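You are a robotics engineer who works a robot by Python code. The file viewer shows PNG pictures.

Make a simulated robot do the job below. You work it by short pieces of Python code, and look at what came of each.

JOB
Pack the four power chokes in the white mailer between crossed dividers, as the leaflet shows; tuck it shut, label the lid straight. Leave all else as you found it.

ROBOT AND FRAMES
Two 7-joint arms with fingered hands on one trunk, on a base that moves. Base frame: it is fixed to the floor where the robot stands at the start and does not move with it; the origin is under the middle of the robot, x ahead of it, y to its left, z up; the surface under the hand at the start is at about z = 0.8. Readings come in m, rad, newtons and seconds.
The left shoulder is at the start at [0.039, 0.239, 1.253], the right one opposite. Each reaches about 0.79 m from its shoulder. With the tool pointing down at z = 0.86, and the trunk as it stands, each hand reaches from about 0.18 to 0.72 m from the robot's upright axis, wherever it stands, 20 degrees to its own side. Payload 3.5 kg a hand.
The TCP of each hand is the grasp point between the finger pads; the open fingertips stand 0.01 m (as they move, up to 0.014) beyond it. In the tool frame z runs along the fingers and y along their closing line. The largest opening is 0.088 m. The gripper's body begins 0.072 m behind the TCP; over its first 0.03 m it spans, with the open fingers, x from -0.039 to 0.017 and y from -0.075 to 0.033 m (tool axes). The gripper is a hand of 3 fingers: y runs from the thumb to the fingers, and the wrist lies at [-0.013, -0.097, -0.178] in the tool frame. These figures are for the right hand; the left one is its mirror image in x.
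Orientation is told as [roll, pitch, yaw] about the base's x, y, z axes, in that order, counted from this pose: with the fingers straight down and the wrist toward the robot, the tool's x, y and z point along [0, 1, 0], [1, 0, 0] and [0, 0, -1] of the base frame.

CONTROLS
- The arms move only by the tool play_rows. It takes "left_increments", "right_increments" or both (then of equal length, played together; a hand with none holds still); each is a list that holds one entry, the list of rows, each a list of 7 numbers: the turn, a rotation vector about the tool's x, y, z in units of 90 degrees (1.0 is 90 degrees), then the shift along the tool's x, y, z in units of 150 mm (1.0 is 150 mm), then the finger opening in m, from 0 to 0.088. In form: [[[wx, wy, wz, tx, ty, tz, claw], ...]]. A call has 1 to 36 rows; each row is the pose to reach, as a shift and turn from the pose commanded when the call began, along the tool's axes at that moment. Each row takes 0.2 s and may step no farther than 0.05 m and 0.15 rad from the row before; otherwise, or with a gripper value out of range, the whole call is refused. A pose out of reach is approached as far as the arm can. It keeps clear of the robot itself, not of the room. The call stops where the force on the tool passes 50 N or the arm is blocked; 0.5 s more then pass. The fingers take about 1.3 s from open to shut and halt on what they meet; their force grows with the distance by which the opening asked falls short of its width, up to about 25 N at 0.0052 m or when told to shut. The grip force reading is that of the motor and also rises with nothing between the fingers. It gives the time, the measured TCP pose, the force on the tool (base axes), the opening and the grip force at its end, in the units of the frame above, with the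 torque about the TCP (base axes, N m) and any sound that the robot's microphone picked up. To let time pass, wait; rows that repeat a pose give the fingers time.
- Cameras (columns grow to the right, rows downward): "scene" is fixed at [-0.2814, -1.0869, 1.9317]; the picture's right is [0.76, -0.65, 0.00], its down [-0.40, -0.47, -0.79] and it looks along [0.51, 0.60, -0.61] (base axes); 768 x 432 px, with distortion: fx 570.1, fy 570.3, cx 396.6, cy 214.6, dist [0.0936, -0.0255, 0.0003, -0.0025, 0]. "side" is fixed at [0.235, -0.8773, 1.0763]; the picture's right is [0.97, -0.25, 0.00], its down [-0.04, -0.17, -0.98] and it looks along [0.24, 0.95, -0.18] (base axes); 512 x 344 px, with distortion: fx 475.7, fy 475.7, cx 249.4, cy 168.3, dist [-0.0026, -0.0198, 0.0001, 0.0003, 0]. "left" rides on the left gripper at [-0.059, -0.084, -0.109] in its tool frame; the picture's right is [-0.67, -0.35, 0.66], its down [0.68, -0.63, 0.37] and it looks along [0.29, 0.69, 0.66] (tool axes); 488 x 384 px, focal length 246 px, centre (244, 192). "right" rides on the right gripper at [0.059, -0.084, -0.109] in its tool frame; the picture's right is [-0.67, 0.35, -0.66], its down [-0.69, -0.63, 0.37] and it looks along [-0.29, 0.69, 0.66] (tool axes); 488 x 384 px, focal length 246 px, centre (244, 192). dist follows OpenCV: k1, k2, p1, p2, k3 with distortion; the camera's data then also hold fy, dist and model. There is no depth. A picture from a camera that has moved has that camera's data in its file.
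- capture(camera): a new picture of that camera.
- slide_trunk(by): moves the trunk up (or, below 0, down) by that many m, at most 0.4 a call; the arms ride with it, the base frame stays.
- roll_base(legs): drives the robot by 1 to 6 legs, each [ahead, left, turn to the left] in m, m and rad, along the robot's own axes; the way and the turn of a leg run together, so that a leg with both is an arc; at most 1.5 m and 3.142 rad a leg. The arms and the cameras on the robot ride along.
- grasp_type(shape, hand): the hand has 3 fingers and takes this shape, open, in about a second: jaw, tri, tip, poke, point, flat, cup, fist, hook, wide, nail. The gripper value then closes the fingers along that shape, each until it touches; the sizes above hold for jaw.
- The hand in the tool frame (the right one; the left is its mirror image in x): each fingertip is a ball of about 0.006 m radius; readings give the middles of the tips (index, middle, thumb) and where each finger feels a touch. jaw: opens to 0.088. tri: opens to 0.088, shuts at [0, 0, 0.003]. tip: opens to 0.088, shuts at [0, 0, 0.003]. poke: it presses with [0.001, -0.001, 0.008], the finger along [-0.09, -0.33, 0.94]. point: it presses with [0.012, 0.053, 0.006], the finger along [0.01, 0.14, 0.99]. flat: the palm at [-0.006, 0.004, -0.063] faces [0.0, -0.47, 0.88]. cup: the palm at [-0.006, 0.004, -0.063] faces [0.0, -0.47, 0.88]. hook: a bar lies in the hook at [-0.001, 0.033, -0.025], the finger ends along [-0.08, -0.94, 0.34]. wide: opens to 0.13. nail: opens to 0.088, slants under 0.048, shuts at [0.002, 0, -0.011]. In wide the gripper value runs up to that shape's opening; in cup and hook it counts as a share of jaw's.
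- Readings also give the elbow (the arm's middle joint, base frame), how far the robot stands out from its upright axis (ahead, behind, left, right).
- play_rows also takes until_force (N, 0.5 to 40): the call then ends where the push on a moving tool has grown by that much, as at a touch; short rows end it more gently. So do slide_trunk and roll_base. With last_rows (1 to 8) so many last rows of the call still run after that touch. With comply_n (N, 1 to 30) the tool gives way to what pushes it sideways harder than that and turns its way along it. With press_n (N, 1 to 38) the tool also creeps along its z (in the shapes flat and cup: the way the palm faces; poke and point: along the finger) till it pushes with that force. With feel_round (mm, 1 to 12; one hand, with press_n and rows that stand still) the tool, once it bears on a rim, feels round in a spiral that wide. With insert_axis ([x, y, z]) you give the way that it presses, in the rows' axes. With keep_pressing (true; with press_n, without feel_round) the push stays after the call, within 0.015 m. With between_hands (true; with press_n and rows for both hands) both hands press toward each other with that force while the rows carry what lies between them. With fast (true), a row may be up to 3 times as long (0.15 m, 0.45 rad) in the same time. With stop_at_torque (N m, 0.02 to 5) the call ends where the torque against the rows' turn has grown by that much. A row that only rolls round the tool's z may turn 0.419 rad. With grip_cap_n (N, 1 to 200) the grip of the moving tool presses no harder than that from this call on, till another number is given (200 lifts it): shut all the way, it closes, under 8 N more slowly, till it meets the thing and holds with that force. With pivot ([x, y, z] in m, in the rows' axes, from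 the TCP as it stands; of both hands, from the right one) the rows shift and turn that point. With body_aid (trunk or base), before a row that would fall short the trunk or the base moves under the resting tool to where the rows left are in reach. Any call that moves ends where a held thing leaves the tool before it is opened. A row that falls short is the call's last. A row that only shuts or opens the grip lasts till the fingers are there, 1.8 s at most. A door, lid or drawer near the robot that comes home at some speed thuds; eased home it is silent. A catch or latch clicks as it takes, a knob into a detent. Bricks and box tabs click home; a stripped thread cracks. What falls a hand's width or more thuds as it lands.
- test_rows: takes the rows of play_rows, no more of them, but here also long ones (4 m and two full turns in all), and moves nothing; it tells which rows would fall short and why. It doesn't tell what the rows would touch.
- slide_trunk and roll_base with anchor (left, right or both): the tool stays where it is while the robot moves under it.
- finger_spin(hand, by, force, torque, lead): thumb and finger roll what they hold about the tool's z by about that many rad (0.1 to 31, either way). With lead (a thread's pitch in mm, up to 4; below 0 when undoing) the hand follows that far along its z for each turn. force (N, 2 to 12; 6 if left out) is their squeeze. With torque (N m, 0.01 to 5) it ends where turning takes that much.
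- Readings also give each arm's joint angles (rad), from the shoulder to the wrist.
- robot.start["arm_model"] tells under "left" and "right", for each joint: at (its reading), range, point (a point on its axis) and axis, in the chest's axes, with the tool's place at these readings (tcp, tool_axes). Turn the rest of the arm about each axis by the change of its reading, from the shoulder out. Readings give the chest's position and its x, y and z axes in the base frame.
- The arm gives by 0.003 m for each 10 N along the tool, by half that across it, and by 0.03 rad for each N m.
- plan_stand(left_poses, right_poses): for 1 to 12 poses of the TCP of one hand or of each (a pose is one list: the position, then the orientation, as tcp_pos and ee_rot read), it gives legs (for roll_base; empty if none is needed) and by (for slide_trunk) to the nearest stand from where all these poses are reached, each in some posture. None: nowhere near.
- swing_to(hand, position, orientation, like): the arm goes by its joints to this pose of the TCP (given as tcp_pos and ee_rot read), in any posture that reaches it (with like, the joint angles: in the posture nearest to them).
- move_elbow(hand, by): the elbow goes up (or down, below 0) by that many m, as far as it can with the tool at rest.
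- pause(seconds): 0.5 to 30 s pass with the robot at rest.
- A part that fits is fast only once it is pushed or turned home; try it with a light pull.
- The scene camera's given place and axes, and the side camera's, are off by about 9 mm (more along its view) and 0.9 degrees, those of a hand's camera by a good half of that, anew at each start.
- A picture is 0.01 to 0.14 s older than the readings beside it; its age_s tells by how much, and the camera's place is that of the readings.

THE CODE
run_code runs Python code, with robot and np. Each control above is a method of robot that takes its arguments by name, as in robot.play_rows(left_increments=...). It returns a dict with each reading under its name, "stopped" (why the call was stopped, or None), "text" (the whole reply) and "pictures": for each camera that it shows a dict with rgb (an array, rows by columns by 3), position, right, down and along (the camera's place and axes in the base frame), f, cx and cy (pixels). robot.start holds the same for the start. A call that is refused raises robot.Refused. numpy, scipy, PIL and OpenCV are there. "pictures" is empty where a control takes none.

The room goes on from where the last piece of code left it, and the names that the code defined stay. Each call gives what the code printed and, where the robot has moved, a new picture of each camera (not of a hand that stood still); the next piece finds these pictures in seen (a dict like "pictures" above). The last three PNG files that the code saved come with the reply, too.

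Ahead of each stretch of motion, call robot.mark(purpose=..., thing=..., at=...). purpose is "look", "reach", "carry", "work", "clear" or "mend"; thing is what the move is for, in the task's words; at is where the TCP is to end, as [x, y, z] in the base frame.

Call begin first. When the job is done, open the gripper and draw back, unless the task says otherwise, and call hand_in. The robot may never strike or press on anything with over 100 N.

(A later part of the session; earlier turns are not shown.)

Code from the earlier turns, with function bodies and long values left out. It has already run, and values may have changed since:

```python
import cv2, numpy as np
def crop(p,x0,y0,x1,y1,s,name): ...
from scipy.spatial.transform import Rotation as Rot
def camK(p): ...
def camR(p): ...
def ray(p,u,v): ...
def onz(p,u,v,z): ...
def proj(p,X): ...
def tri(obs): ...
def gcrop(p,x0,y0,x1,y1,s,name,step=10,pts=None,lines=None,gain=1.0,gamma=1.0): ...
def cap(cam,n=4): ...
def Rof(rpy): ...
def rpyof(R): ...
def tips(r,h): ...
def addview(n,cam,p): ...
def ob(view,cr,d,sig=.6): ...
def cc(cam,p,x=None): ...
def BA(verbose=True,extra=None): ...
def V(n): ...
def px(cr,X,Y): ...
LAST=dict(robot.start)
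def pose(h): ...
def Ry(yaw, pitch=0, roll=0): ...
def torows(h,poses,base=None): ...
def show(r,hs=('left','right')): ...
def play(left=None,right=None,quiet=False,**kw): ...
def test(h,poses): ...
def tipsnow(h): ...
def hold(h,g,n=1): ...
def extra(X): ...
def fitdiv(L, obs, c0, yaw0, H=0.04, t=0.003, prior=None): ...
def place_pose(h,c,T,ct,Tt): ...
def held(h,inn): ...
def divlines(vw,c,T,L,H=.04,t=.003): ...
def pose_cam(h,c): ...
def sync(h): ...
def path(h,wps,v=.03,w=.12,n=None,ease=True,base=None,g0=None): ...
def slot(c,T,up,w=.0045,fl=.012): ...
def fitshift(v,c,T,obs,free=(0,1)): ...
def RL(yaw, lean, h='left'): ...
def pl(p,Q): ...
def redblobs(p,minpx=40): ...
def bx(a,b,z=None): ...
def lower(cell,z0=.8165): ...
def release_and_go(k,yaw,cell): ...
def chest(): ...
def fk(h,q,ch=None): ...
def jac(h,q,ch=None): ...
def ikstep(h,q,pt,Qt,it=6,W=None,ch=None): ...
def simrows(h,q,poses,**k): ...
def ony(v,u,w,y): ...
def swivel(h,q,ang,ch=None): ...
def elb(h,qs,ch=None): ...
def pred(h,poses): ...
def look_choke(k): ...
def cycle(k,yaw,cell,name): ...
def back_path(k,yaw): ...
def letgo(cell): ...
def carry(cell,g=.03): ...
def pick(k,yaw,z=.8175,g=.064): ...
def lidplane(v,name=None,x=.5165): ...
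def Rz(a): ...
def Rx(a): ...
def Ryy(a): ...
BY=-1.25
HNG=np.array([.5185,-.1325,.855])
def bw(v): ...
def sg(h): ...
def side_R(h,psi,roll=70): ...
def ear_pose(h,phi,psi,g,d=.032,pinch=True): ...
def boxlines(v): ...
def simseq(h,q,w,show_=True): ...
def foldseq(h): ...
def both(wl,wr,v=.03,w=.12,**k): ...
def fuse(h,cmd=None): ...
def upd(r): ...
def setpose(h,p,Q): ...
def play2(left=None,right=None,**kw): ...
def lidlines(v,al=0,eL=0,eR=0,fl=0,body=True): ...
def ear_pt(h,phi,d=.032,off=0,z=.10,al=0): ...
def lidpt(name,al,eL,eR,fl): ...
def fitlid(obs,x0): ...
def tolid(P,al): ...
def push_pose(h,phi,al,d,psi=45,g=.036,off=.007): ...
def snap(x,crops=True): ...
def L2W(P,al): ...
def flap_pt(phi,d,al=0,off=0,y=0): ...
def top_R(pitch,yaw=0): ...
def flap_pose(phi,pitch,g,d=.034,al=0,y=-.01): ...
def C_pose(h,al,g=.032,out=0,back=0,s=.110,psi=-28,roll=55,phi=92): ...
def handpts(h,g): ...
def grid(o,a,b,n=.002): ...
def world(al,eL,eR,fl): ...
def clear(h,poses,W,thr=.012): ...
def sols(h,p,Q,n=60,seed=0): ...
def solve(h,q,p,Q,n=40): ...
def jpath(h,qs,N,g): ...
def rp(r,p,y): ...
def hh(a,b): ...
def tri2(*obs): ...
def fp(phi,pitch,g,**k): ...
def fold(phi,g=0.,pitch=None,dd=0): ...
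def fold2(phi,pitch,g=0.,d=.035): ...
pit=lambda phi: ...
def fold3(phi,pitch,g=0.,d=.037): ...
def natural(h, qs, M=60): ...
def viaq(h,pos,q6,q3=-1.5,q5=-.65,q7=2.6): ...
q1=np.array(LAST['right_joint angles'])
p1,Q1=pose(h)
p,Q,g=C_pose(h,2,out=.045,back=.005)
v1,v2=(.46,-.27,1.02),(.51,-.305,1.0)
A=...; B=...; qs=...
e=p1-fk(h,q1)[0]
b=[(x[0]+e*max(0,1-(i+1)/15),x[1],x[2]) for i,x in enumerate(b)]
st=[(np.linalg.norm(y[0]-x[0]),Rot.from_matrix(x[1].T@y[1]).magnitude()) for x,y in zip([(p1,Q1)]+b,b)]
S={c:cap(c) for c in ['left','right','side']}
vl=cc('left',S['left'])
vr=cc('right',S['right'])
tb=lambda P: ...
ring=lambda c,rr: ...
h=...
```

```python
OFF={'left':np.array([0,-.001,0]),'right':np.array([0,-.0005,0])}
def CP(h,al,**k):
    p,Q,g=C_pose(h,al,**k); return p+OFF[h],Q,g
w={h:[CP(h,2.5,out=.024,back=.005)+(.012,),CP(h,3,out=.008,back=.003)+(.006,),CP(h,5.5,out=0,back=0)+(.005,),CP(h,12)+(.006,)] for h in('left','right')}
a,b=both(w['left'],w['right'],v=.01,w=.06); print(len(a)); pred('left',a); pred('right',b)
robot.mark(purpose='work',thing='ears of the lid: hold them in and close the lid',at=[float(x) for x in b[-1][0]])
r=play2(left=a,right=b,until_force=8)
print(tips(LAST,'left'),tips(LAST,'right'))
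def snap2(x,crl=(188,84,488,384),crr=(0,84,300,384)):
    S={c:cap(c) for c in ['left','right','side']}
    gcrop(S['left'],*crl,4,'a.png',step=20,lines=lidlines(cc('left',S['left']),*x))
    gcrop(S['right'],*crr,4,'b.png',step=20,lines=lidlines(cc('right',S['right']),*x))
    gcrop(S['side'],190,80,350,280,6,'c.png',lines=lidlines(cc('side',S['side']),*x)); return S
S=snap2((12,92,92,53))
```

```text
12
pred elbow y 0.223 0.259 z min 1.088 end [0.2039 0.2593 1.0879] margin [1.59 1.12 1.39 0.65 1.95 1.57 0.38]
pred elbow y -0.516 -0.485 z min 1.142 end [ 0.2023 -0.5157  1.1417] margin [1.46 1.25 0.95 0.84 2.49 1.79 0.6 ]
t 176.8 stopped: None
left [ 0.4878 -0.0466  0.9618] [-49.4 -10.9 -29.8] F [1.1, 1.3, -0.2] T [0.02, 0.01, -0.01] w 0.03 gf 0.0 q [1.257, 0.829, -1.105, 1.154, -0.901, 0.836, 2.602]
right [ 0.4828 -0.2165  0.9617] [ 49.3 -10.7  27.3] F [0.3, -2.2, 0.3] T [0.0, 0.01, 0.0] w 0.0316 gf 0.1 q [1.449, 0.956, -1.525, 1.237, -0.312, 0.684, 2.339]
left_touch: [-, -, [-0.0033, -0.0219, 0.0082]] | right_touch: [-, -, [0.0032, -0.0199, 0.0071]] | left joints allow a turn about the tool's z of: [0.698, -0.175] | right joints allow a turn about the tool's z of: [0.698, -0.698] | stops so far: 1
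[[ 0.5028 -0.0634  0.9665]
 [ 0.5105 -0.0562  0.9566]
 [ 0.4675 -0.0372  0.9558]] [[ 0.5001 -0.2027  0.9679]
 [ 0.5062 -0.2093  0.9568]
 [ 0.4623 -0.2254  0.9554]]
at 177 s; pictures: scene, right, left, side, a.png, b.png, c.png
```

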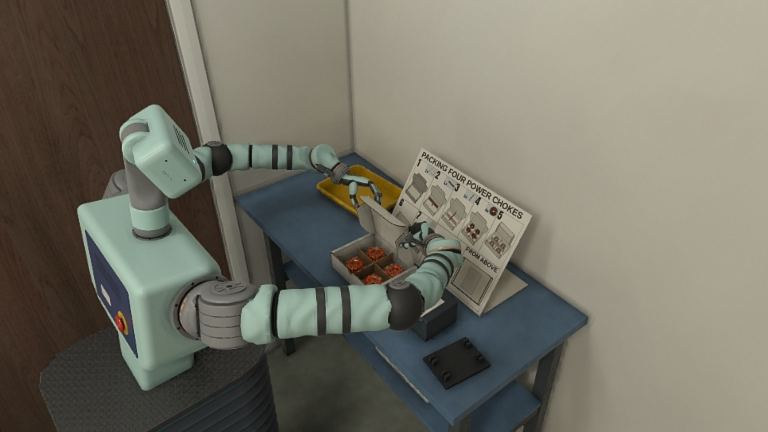

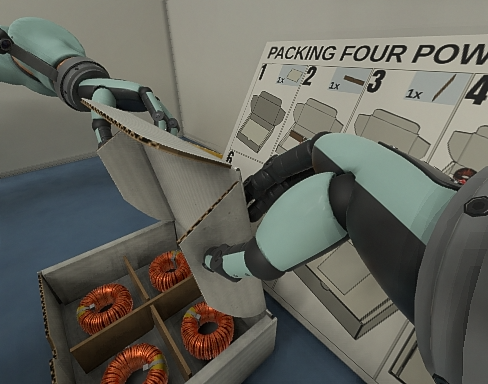

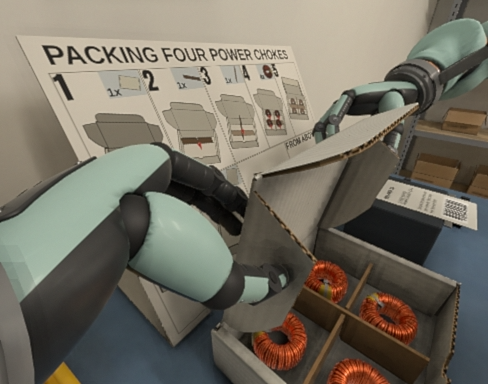

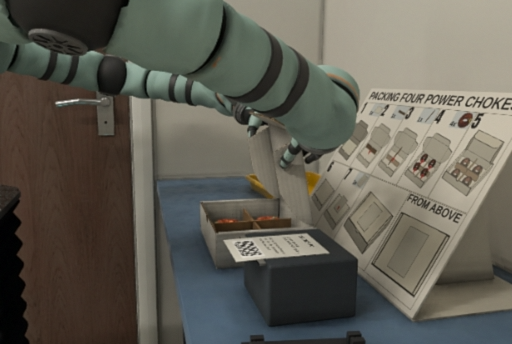

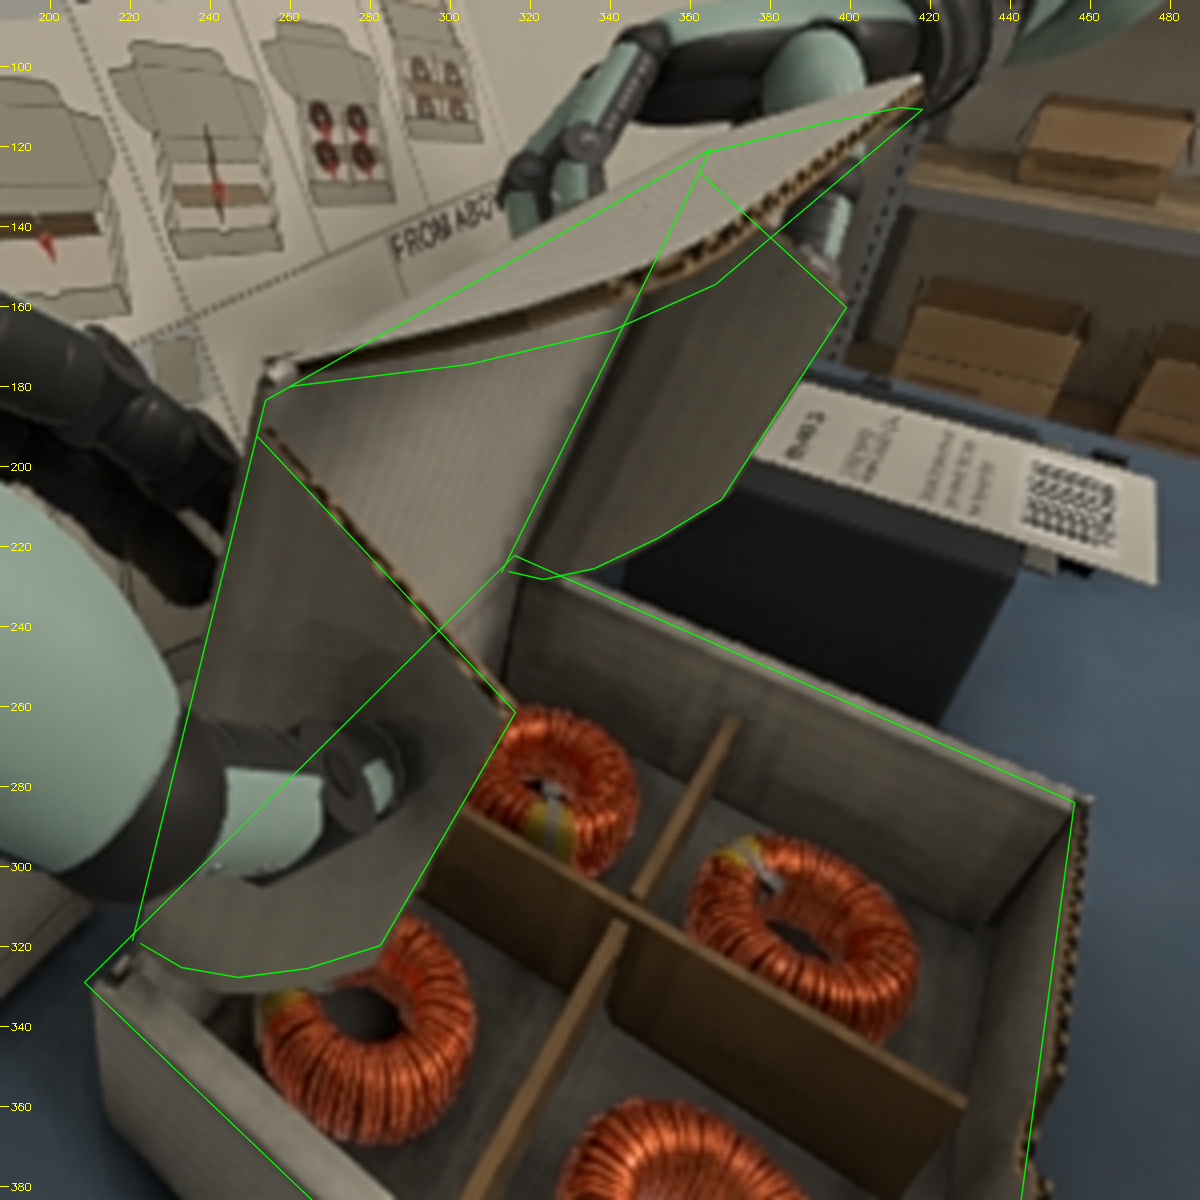

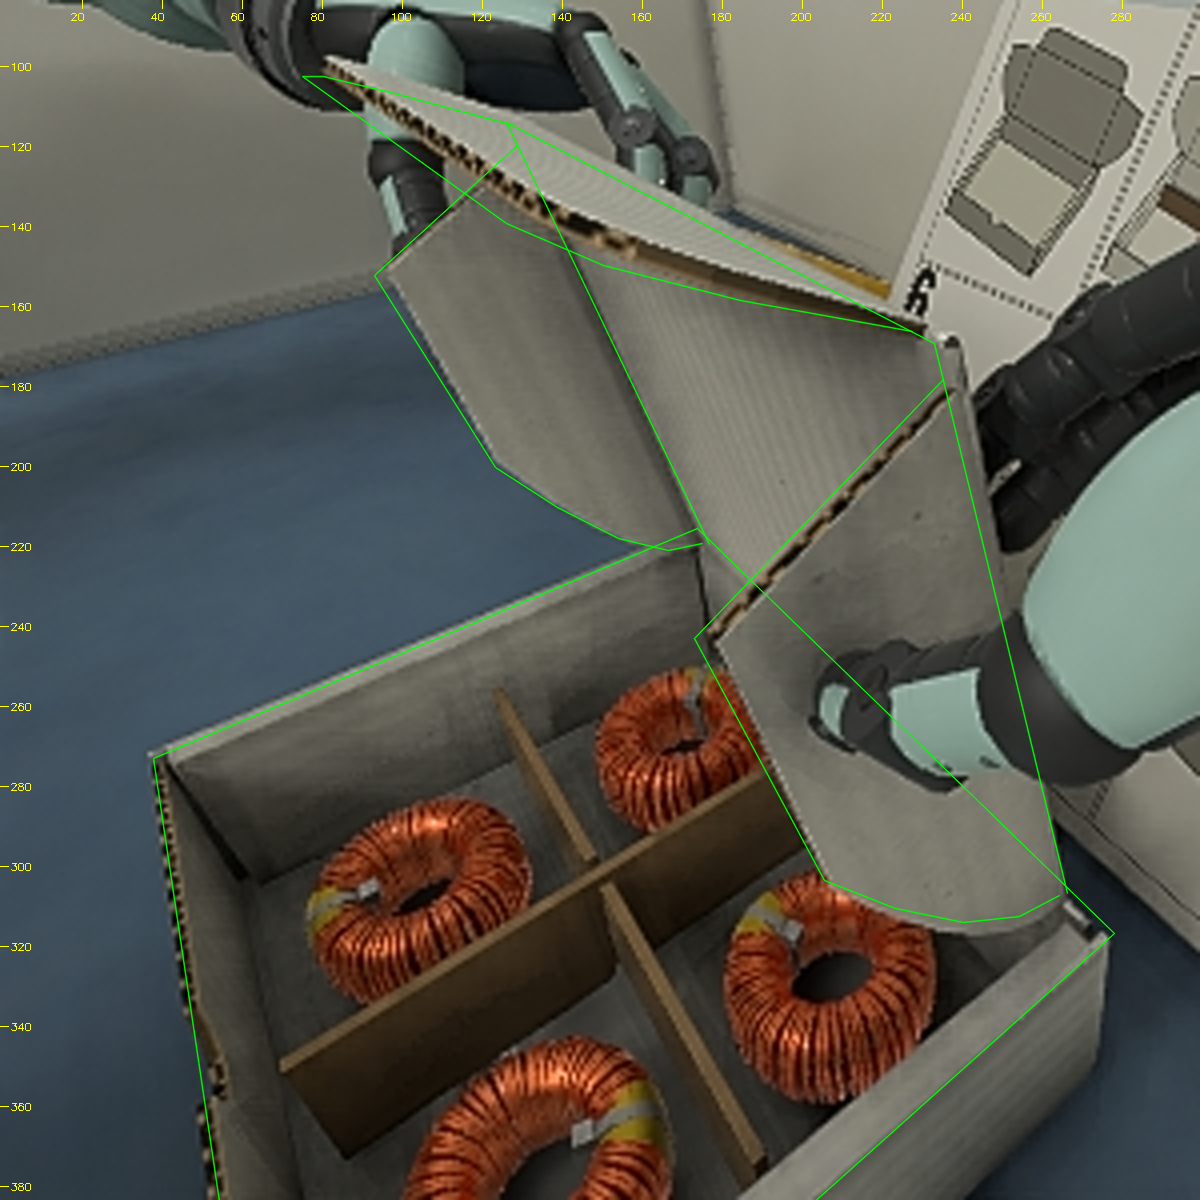

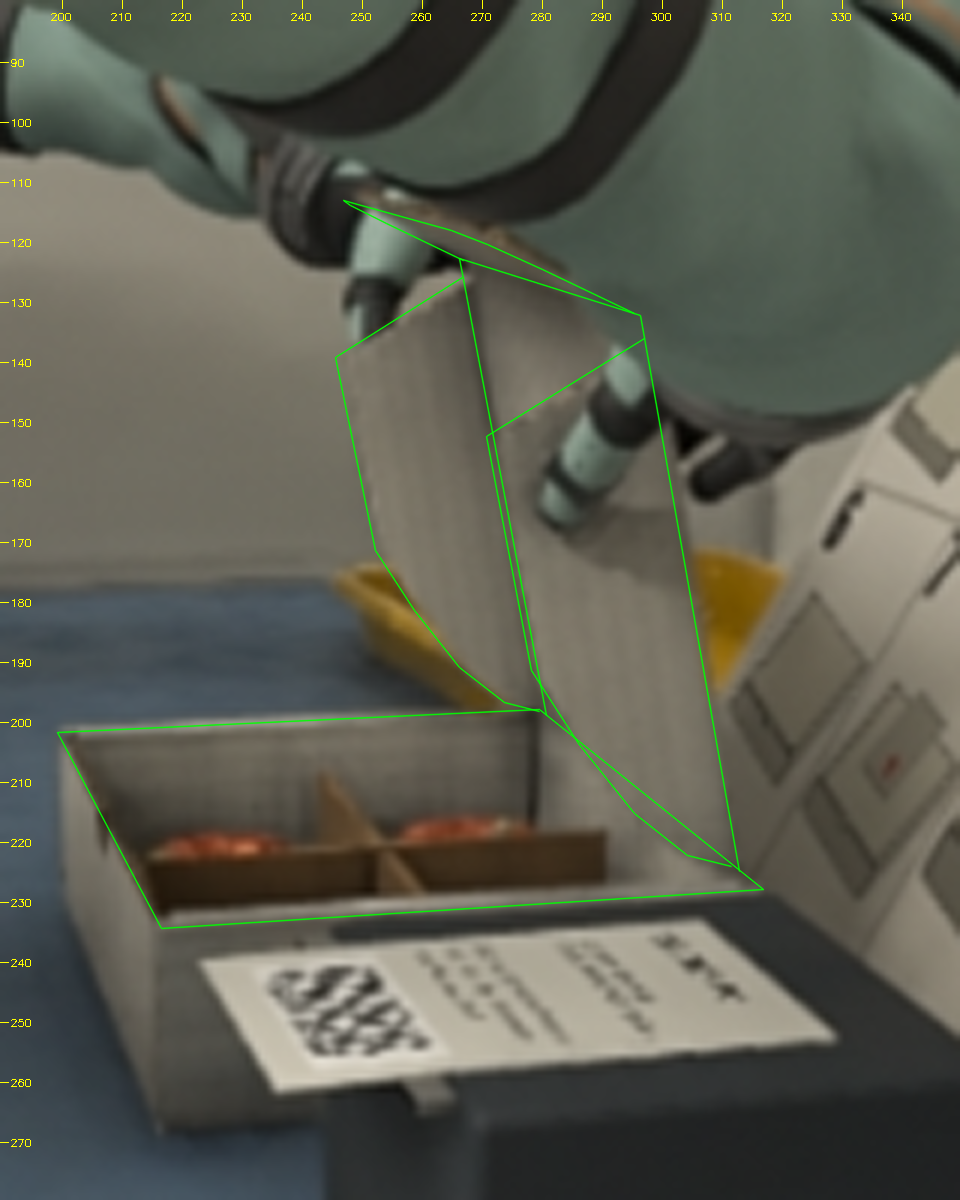

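```python
gcrop(S['left'],235,140,415,290,6,'a.png',step=10,gamma=.8)
gcrop(S['right'],80,125,260,275,6,'b.png',step=10,gamma=.9)
r=robot.pause(seconds=.5) if False else None
```

```text
at 177 s; pictures: a.png, b.png
```

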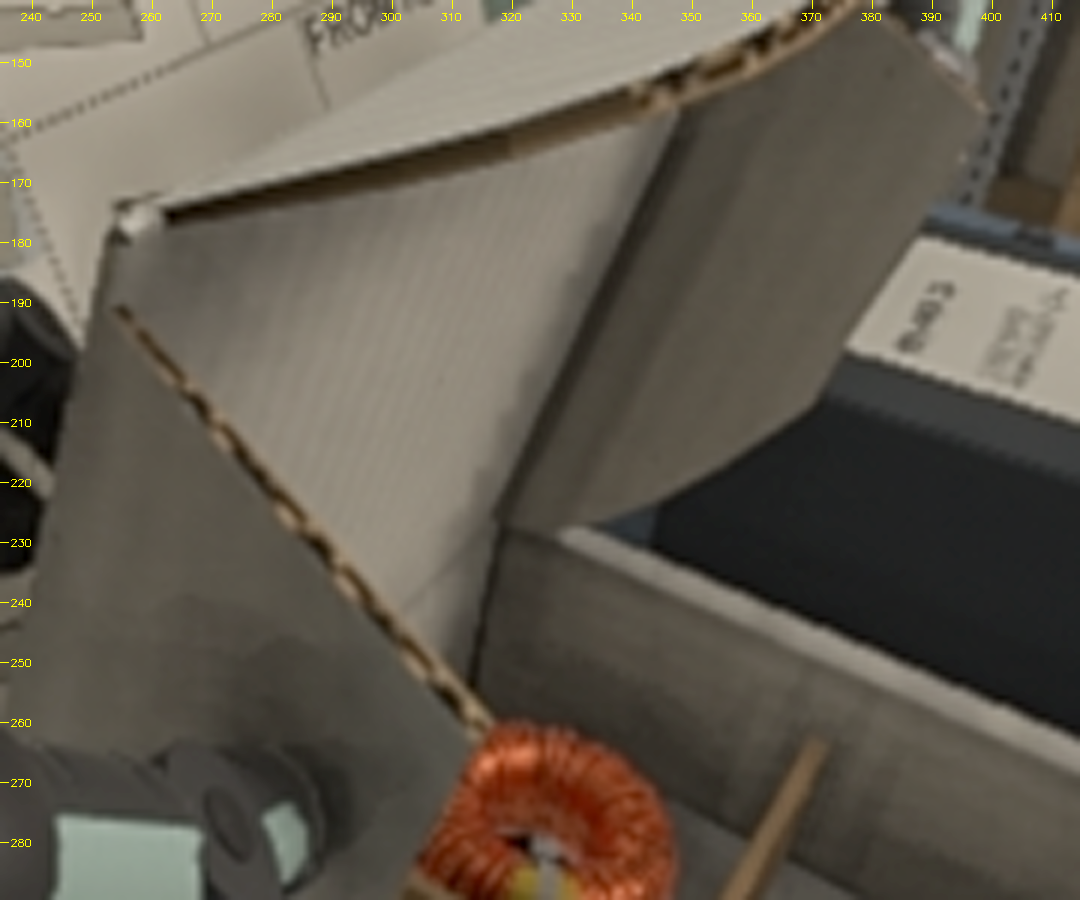

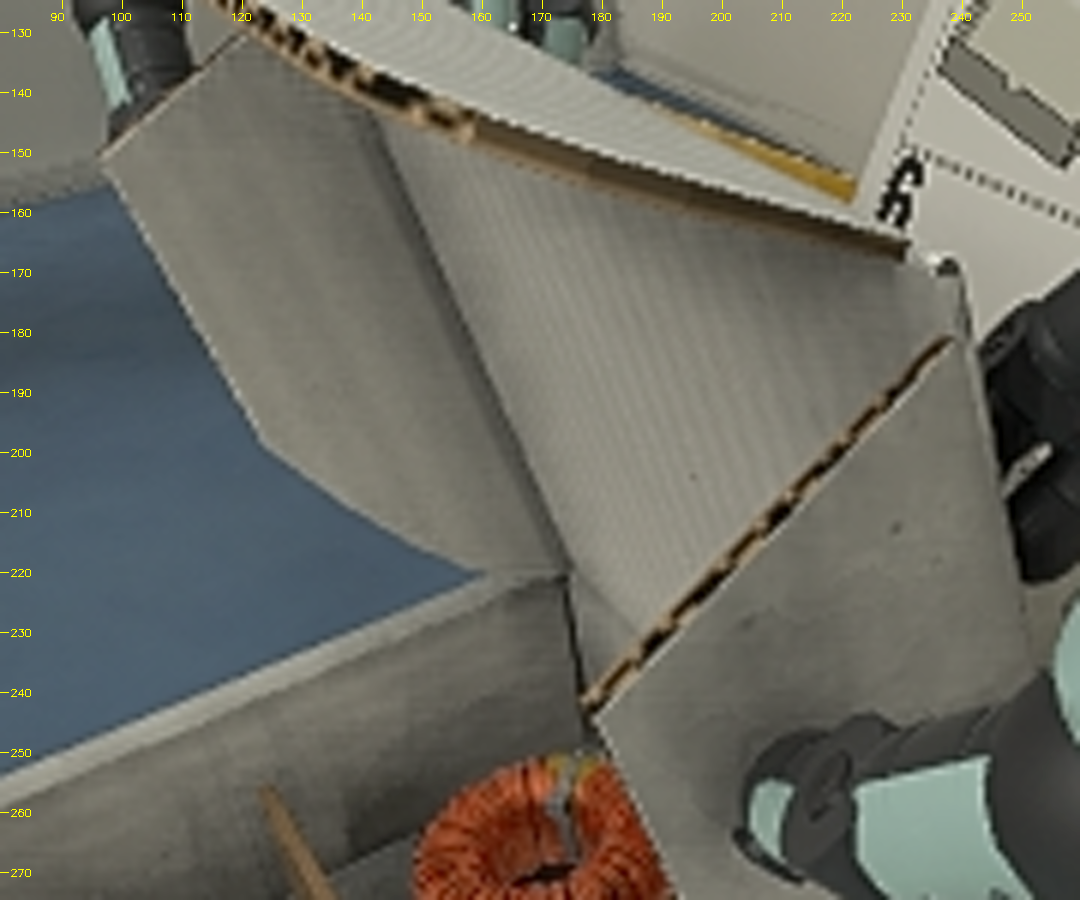

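```python
vl=cc('left',S['left']); vr=cc('right',S['right'])
for n,a_,b_ in [('tipL',(315.5,262),(96.7,150)),('tipR',(399,157.5),(177.3,242.5)),('d2 front',(428.5,359),(70,349.5))]:
    P,res=tri2((vl,a_),(vr,b_)); print(n,tb(P),tolid(P,11).round(4),res)
x=fitlid([(vl,'earrootL',(254.3,191)),(vr,'earrootR',(238.3,180.8)),(vl,'eartipL',(315.5,262)),(vl,'eartipR',(399,157.5)),(vr,'eartipL',(96.7,150)),(vr,'eartipR',(177.3,242.5))],[11,90,90,50])
for h in('left','right'): print(h,tolid(tips(LAST,h),x[0]).round(4))
```

```text
tipL [-0.0693  0.0857  0.1169] [[-0.0457  0.0857  0.128 ]] [-1.2 -1.  -2.4  2. ]
tipR [-0.0691 -0.0883  0.1186] [[-0.0452 -0.0883  0.1296]] [ 0.  0.  0. -0.]
d2 front [-0.1459 -0.0036 -0.01  ] [[-0.1451 -0.0036  0.018 ]] [-1.8 -0.4 -1.9  0.4]
lid,earL,earR,flap [12.  92.6 93.5 50. ] res [-3.5  2.6  0.3 -0.2 -1.4 -1.1 -1.   2.3 -2.1  2.2 -0.6  1.4]
left [[ 0.0063  0.0687  0.1126]
 [ 0.0115  0.0761  0.1014]
 [-0.031   0.0942  0.1096]]
right [[ 0.0069 -0.0705  0.1139]
 [ 0.0107 -0.0771  0.1018]
 [-0.0322 -0.0941  0.1094]]
at 177 s; pictures: none, as the robot has not moved
```

```python
als=[14,17.5,21,24.5,28,31.5,35,38,40]
a=[CP('left',al,phi=np.interp(al,[12,24],[92,94])) for al in als]; b=[CP('right',al,phi=np.interp(al,[12,24],[92,94])) for al in als]
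pred('left',a); pred('right',b)
robot.mark(purpose='work',thing='lid: close it with the ears inside the side walls',at=[float(x) for x in b[-1][0]])
r=play2(left=a,right=b,until_force=5); print(LAST['left_elbow'],LAST['right_elbow'])
S=snap2((39.5,94,94,50))
```

```text
pred elbow y 0.265 0.304 z min 1.026 end [0.1461 0.3035 1.0256] margin [1.72 1.24 1.47 0.97 1.93 2.07 0.4 ]
pred elbow y -0.566 -0.521 z min 1.068 end [ 0.1448 -0.5657  1.0682] margin [1.54 1.37 1.06 0.92 2.55 2.2  0.7 ]
t 179.5 stopped: None
left [ 0.4403 -0.0472  0.9337] [-33.3 -34.4 -36.2] F [0.4, 1.9, 2.2] T [0.01, 0.0, 0.01] w 0.0294 gf 0.1 q [0.918, 0.901, -0.881, 1.552, -0.918, 0.449, 2.278]
right [ 0.4366 -0.2157  0.9336] [ 33.4 -34.6  33.3] F [-0.3, -1.1, 1.3] T [-0.01, 0.02, 0.03] w 0.0278 gf 0.7 q [1.023, 1.044, -1.11, 1.614, -0.305, 0.309, 1.871]
left_touch: [[-0.0063, 0.0173, 0.0045], -, [-0.003, -0.0199, 0.0073]] | right_touch: [[0.0065, 0.0157, 0.006], -, [0.0028, -0.0191, 0.0079]] | left joints allow a turn about the tool's z of: [1.92, -1.571] | right joints allow a turn about the tool's z of: [2.967, -6.283] | stops so far: 1
[0.1413, 0.3057, 1.0302] [0.1401, -0.569, 1.0711]
at 180 s; pictures: scene, right, left, side, a.png, b.png, c.png
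```

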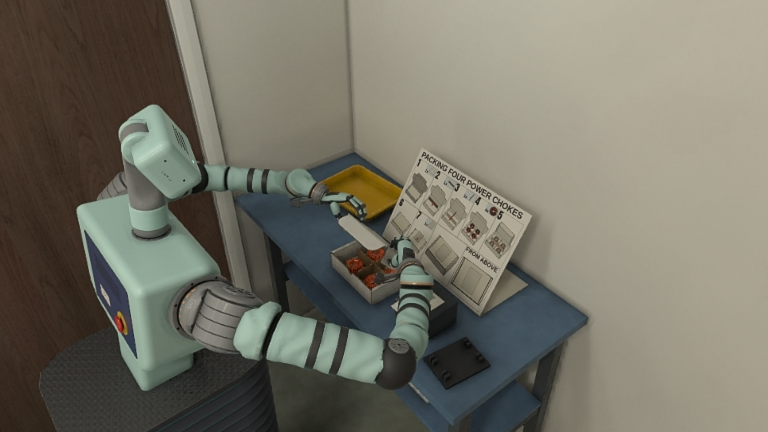

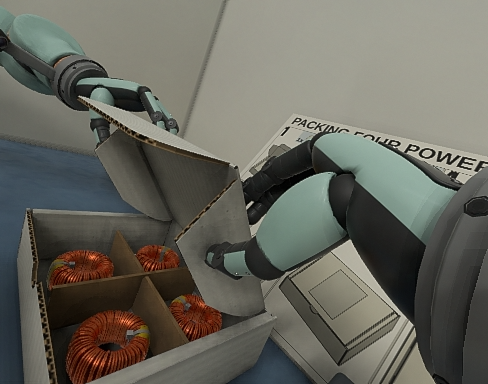

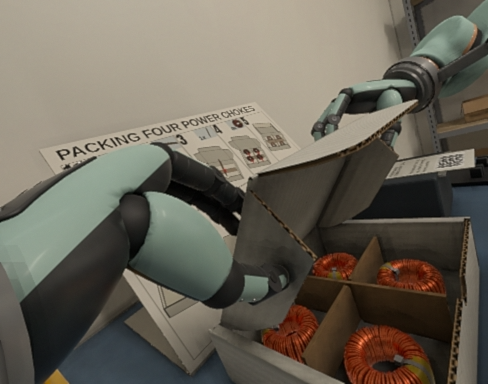

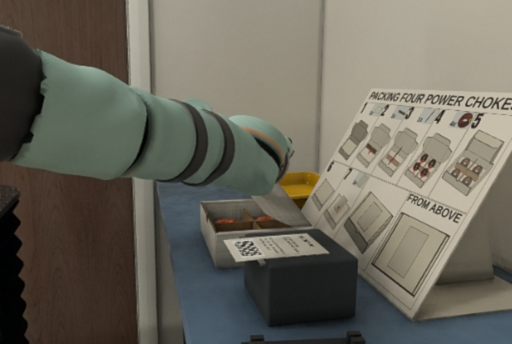

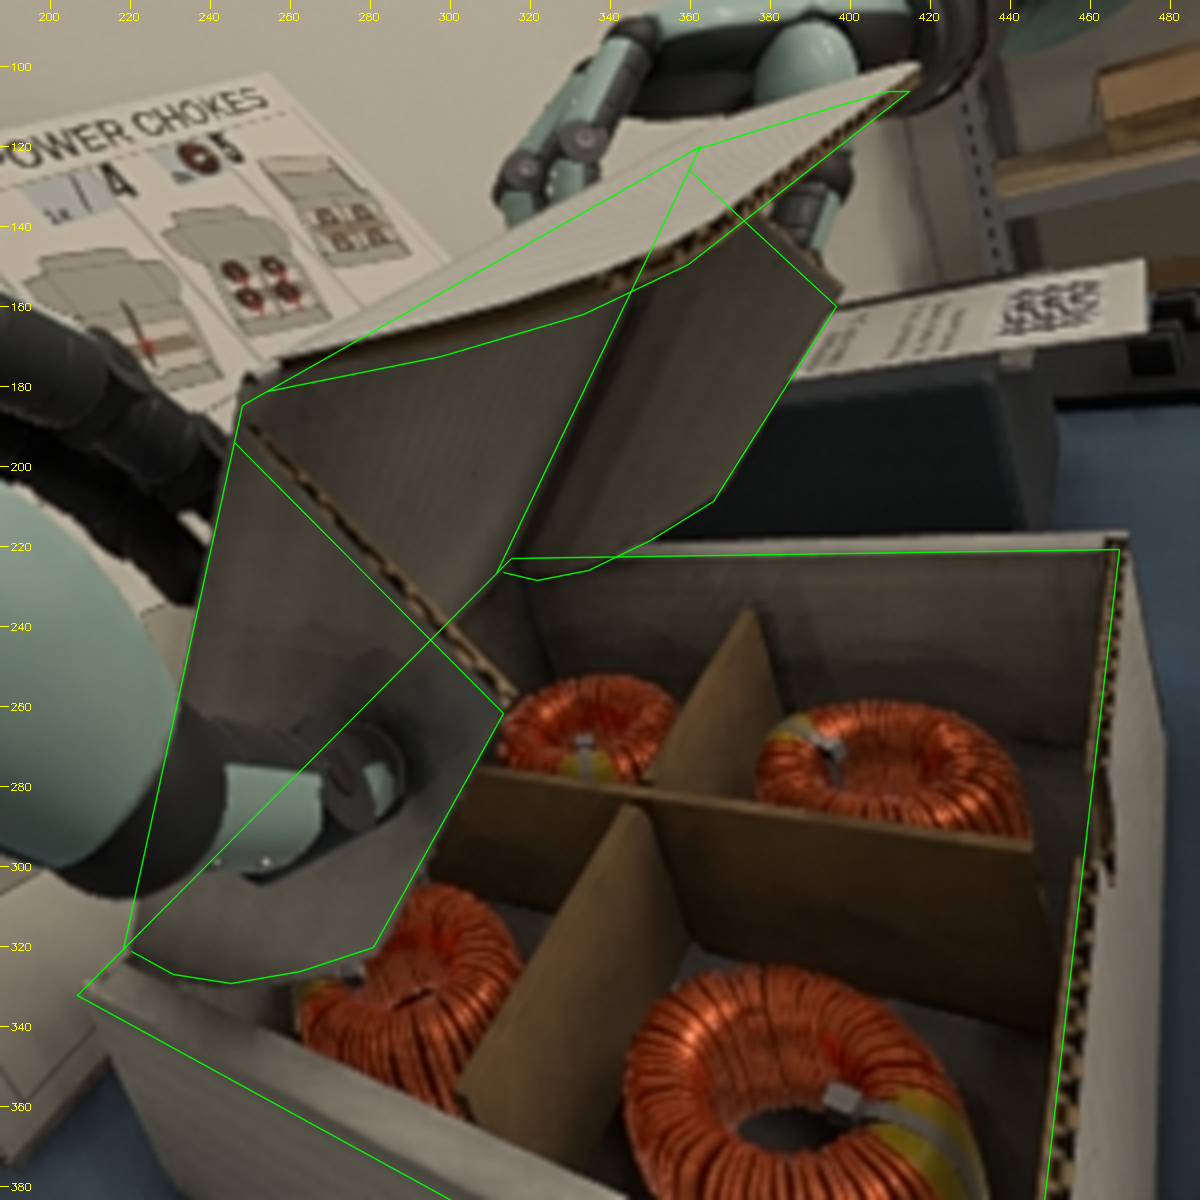

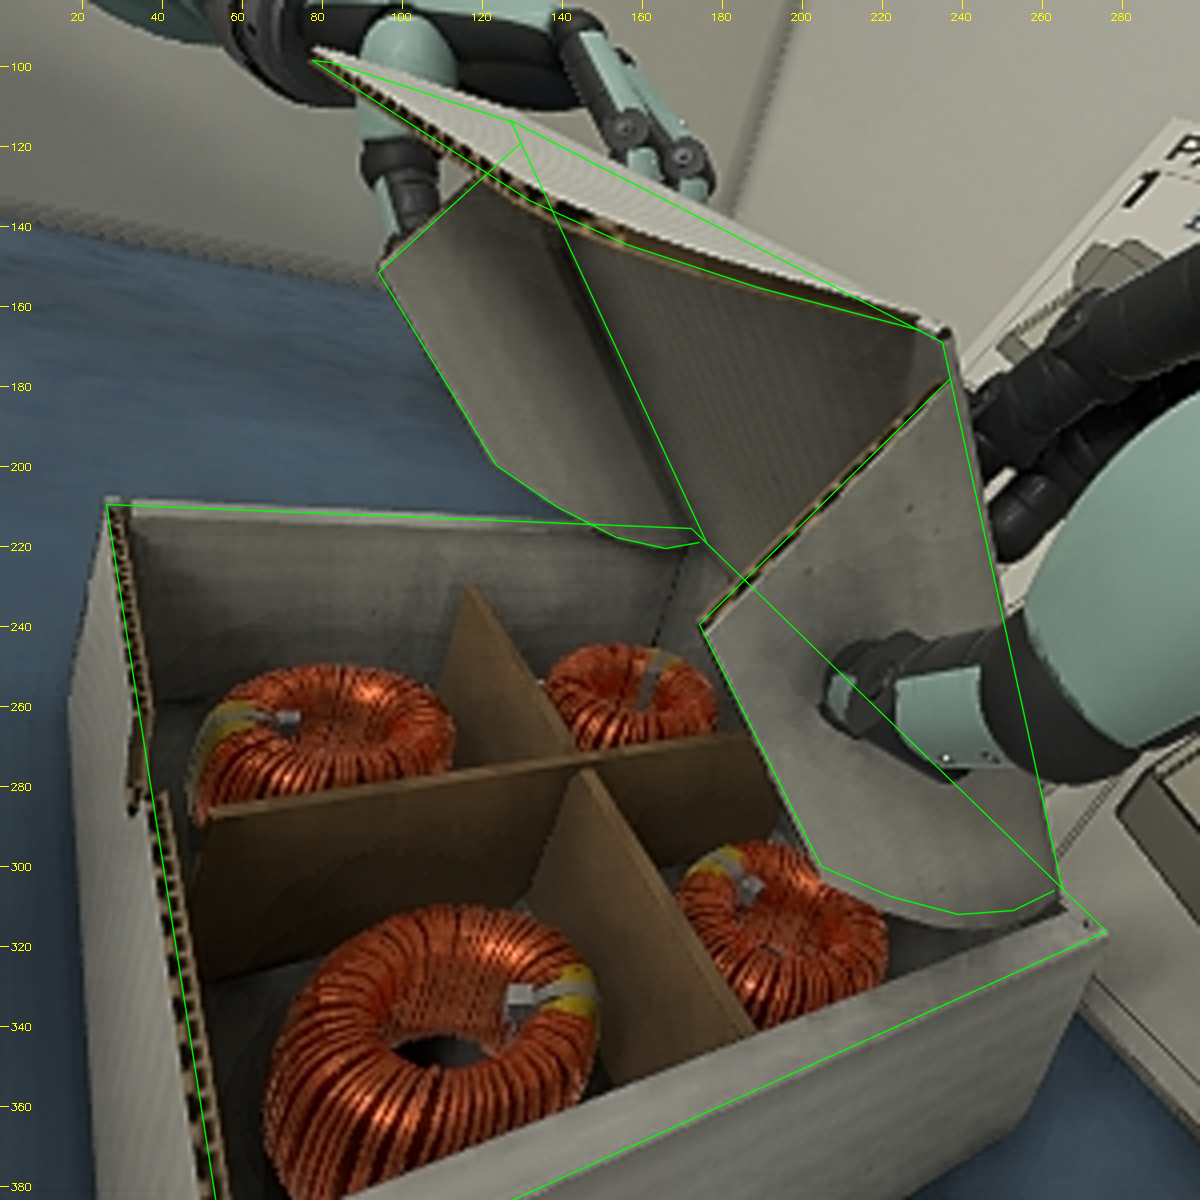

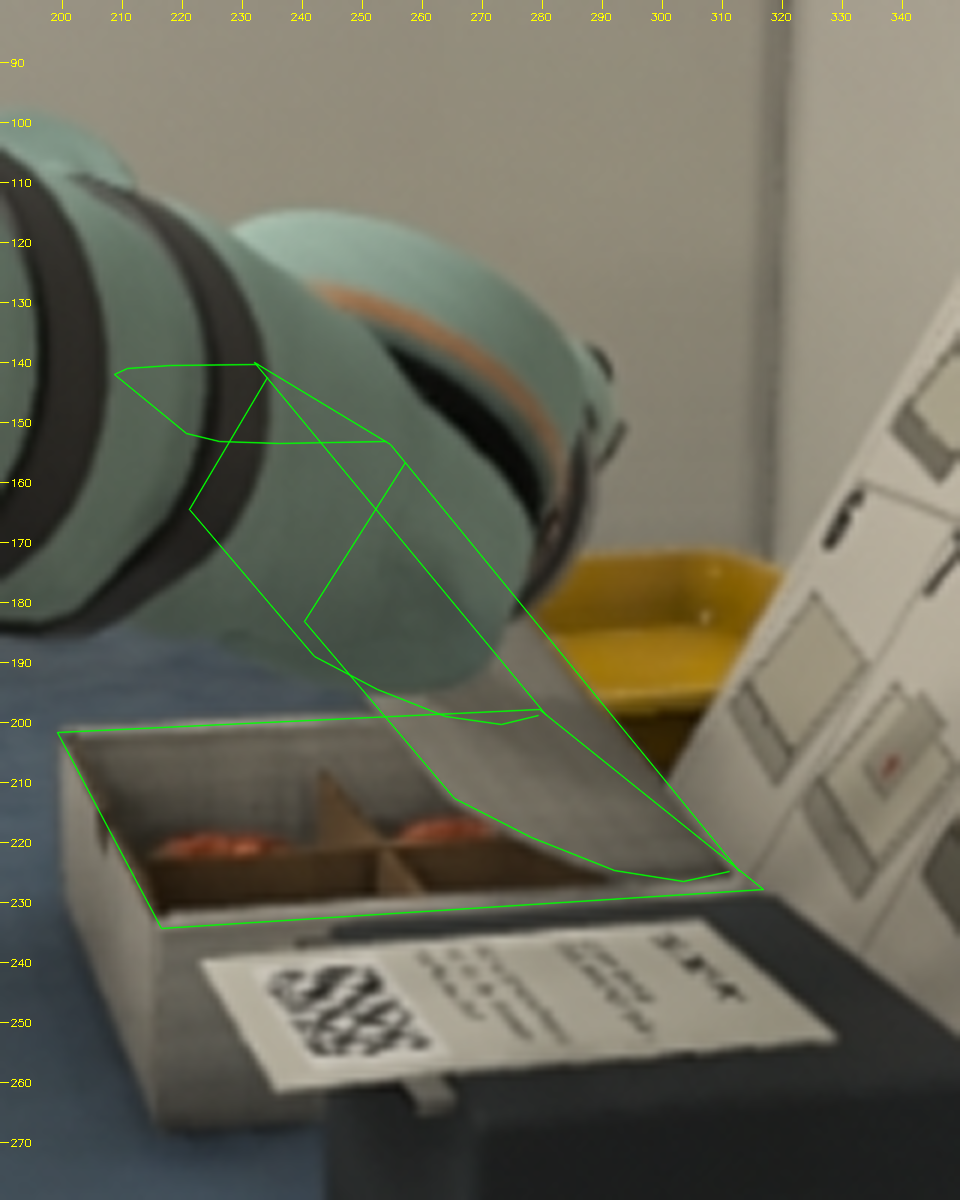

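```python
def TI(h,g): return np.array([-sg(h)*.005,g/2+.0062,.003])
def CP2(h,al,alo,out=0,back=0,phi=94,g=.032):
    p,Q,g=CP(h,al,phi=phi,out=out,back=back); _,Q2,_=CP(h,alo,phi=phi)
    return p+Q@TI(h,g)-Q2@TI(h,g),Q2,g
als=[42,45.5,49,52.5,56,59,61,62]; alo=lambda al:np.interp(al,[40,62],[40,48])
a=[CP2('left',al,alo(al)) for al in als]; b=[CP2('right',al,alo(al)) for al in als]
pred('left',a); pred('right',b)
for h,x in(('left',a),('right',b)):
    p,Q,g=x[-1]; print(h,'thumb in lid frame',tolid(p+Q@np.array([0,-g/2-.0068,.002]),62).round(4),'middle',tolid(p+Q@np.array([sg(h)*.009,g/2+.007,.004]),62).round(4))
    clear(h,x[-1:],world(62,94,94,50),thr=.04)
TT=lambda g:np.array([0,-g/2-.0068,.002])
def DP(al,phi,pitch,d=.034,off=.0073,g=.042,y=.008):
    Q=top_R(pitch); return flap_pt(phi,d,al,off=off,y=y)-Q@TT(g),Q,g
for al,phi,pt in((62,50,-20),(62,80,-20),(62,105,-20),(74.5,105,-32.5)):
    p,Q,g=DP(al,phi,pt); print(al,phi,p.round(4),'index',tolid(p+Q@TI('left',g),al).round(4),'thumb box',tb(p+Q@TT(g)))
hh([DP(62,50,-20),DP(62,105,-20)],[b[-1]]*2)
```

```text
pred elbow y 0.303 0.305 z min 0.983 end [0.1099 0.3028 0.983 ] margin [1.88 1.23 1.69 0.91 1.92 2.41 0.75]
pred elbow y -0.569 -0.565 z min 1.018 end [ 0.1101 -0.5682  1.0184] margin [1.94 1.37 1.48 0.86 2.5  2.53 1.16]
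left thumb in lid frame [[-0.0307  0.0913  0.1193]] middle [[0.0081 0.0729 0.1008]]
left {('middle', 'lid'): (0.0003, 0), ('index', 'lid'): (-0.0007, 0), ('thumb', 'lid'): (0.017, 0), ('index', 'flap'): (0.0242, 0), ('thumb', 'flap'): (0.0275, 0), ('middle', 'earleft'): (0.008, 0), ('index', 'earleft'): (0.0119, 0), ('thumb', 'earleft'): (-0.0018, 0), ('thumb', 'walls'): (0.0233, 0)}
right thumb in lid frame [[-0.0307 -0.0948  0.1193]] middle [[ 0.0081 -0.0764  0.1008]]
right {('middle', 'lid'): (0.0003, 0), ('index', 'lid'): (-0.0007, 0), ('thumb', 'lid'): (0.0191, 0), ('index', 'flap'): (0.0242, 0), ('thumb', 'flap'): (0.0301, 0), ('middle', 'earright'): (0.0067, 0), ('index', 'earright'): (0.0108, 0), ('thumb', 'earright'): (-0.0003, 0), ('thumb', 'walls'): (0.0233, 0), ('wrist', 'disp'): (0.0258, 0), ('thumb', 'disp'): (0.0374, 0)}
62 50 [ 0.3774 -0.1214  0.9308] index [[0.0189 0.003  0.1399]] thumb box [-0.1667  0.008   0.0645]
62 80 [ 0.385  -0.1216  0.9145] index [[0.008  0.003  0.1255]] thumb box [-0.1591  0.008   0.0481]
62 105 [ 0.3969 -0.1218  0.9053] index [[0.0055 0.003  0.1107]] thumb box [-0.1472  0.008   0.0389]
74.5 105 [ 0.3889 -0.1217  0.8778] index [[0.0055 0.003  0.1107]] thumb box [-0.1521  0.008   0.0062]
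hand-hand (np.float64(0.06), 'index', 'index')
at 180 s; pictures: none, as the robot has not moved
```

```python
robot.mark(purpose='work',thing='lid: close it with the ears inside the side walls',at=[float(x) for x in b[-1][0]])
r=play2(left=a,right=b,until_force=5); print(LAST['left_elbow'],LAST['right_elbow'])
S=snap2((62,94,94,50))
```

```text
t 182.0 stopped: None
left [ 0.4131 -0.0488  0.8984] [-27.7 -40.7 -39.6] F [1.0, 1.2, 0.4] T [0.01, -0.03, -0.04] w 0.0323 gf 0.1 q [0.723, 0.84, -0.768, 1.62, -0.929, 0.41, 2.044]
right [ 0.4083 -0.2149  0.8994] [ 27.6 -41.   37.4] F [1.4, -2.3, 0.8] T [0.02, -0.01, 0.03] w 0.0282 gf 0.6 q [0.787, 0.979, -0.932, 1.67, -0.36, 0.298, 1.639]
left_touch: [[-0.0055, 0.0177, 0.006], -, [-0.0032, -0.0191, 0.0067]] | right_touch: [[0.0055, 0.0158, 0.0058], -, [0.0014, -0.0188, 0.0071]] | left joints allow a turn about the tool's z of: [4.887, -2.094] | right joints allow a turn about the tool's z of: [2.094, -4.887] | stops so far: 1
[0.1086, 0.3028, 0.985] [0.1084, -0.5744, 1.0202]
at 182 s; pictures: scene, right, left, side, a.png, b.png, c.png
```

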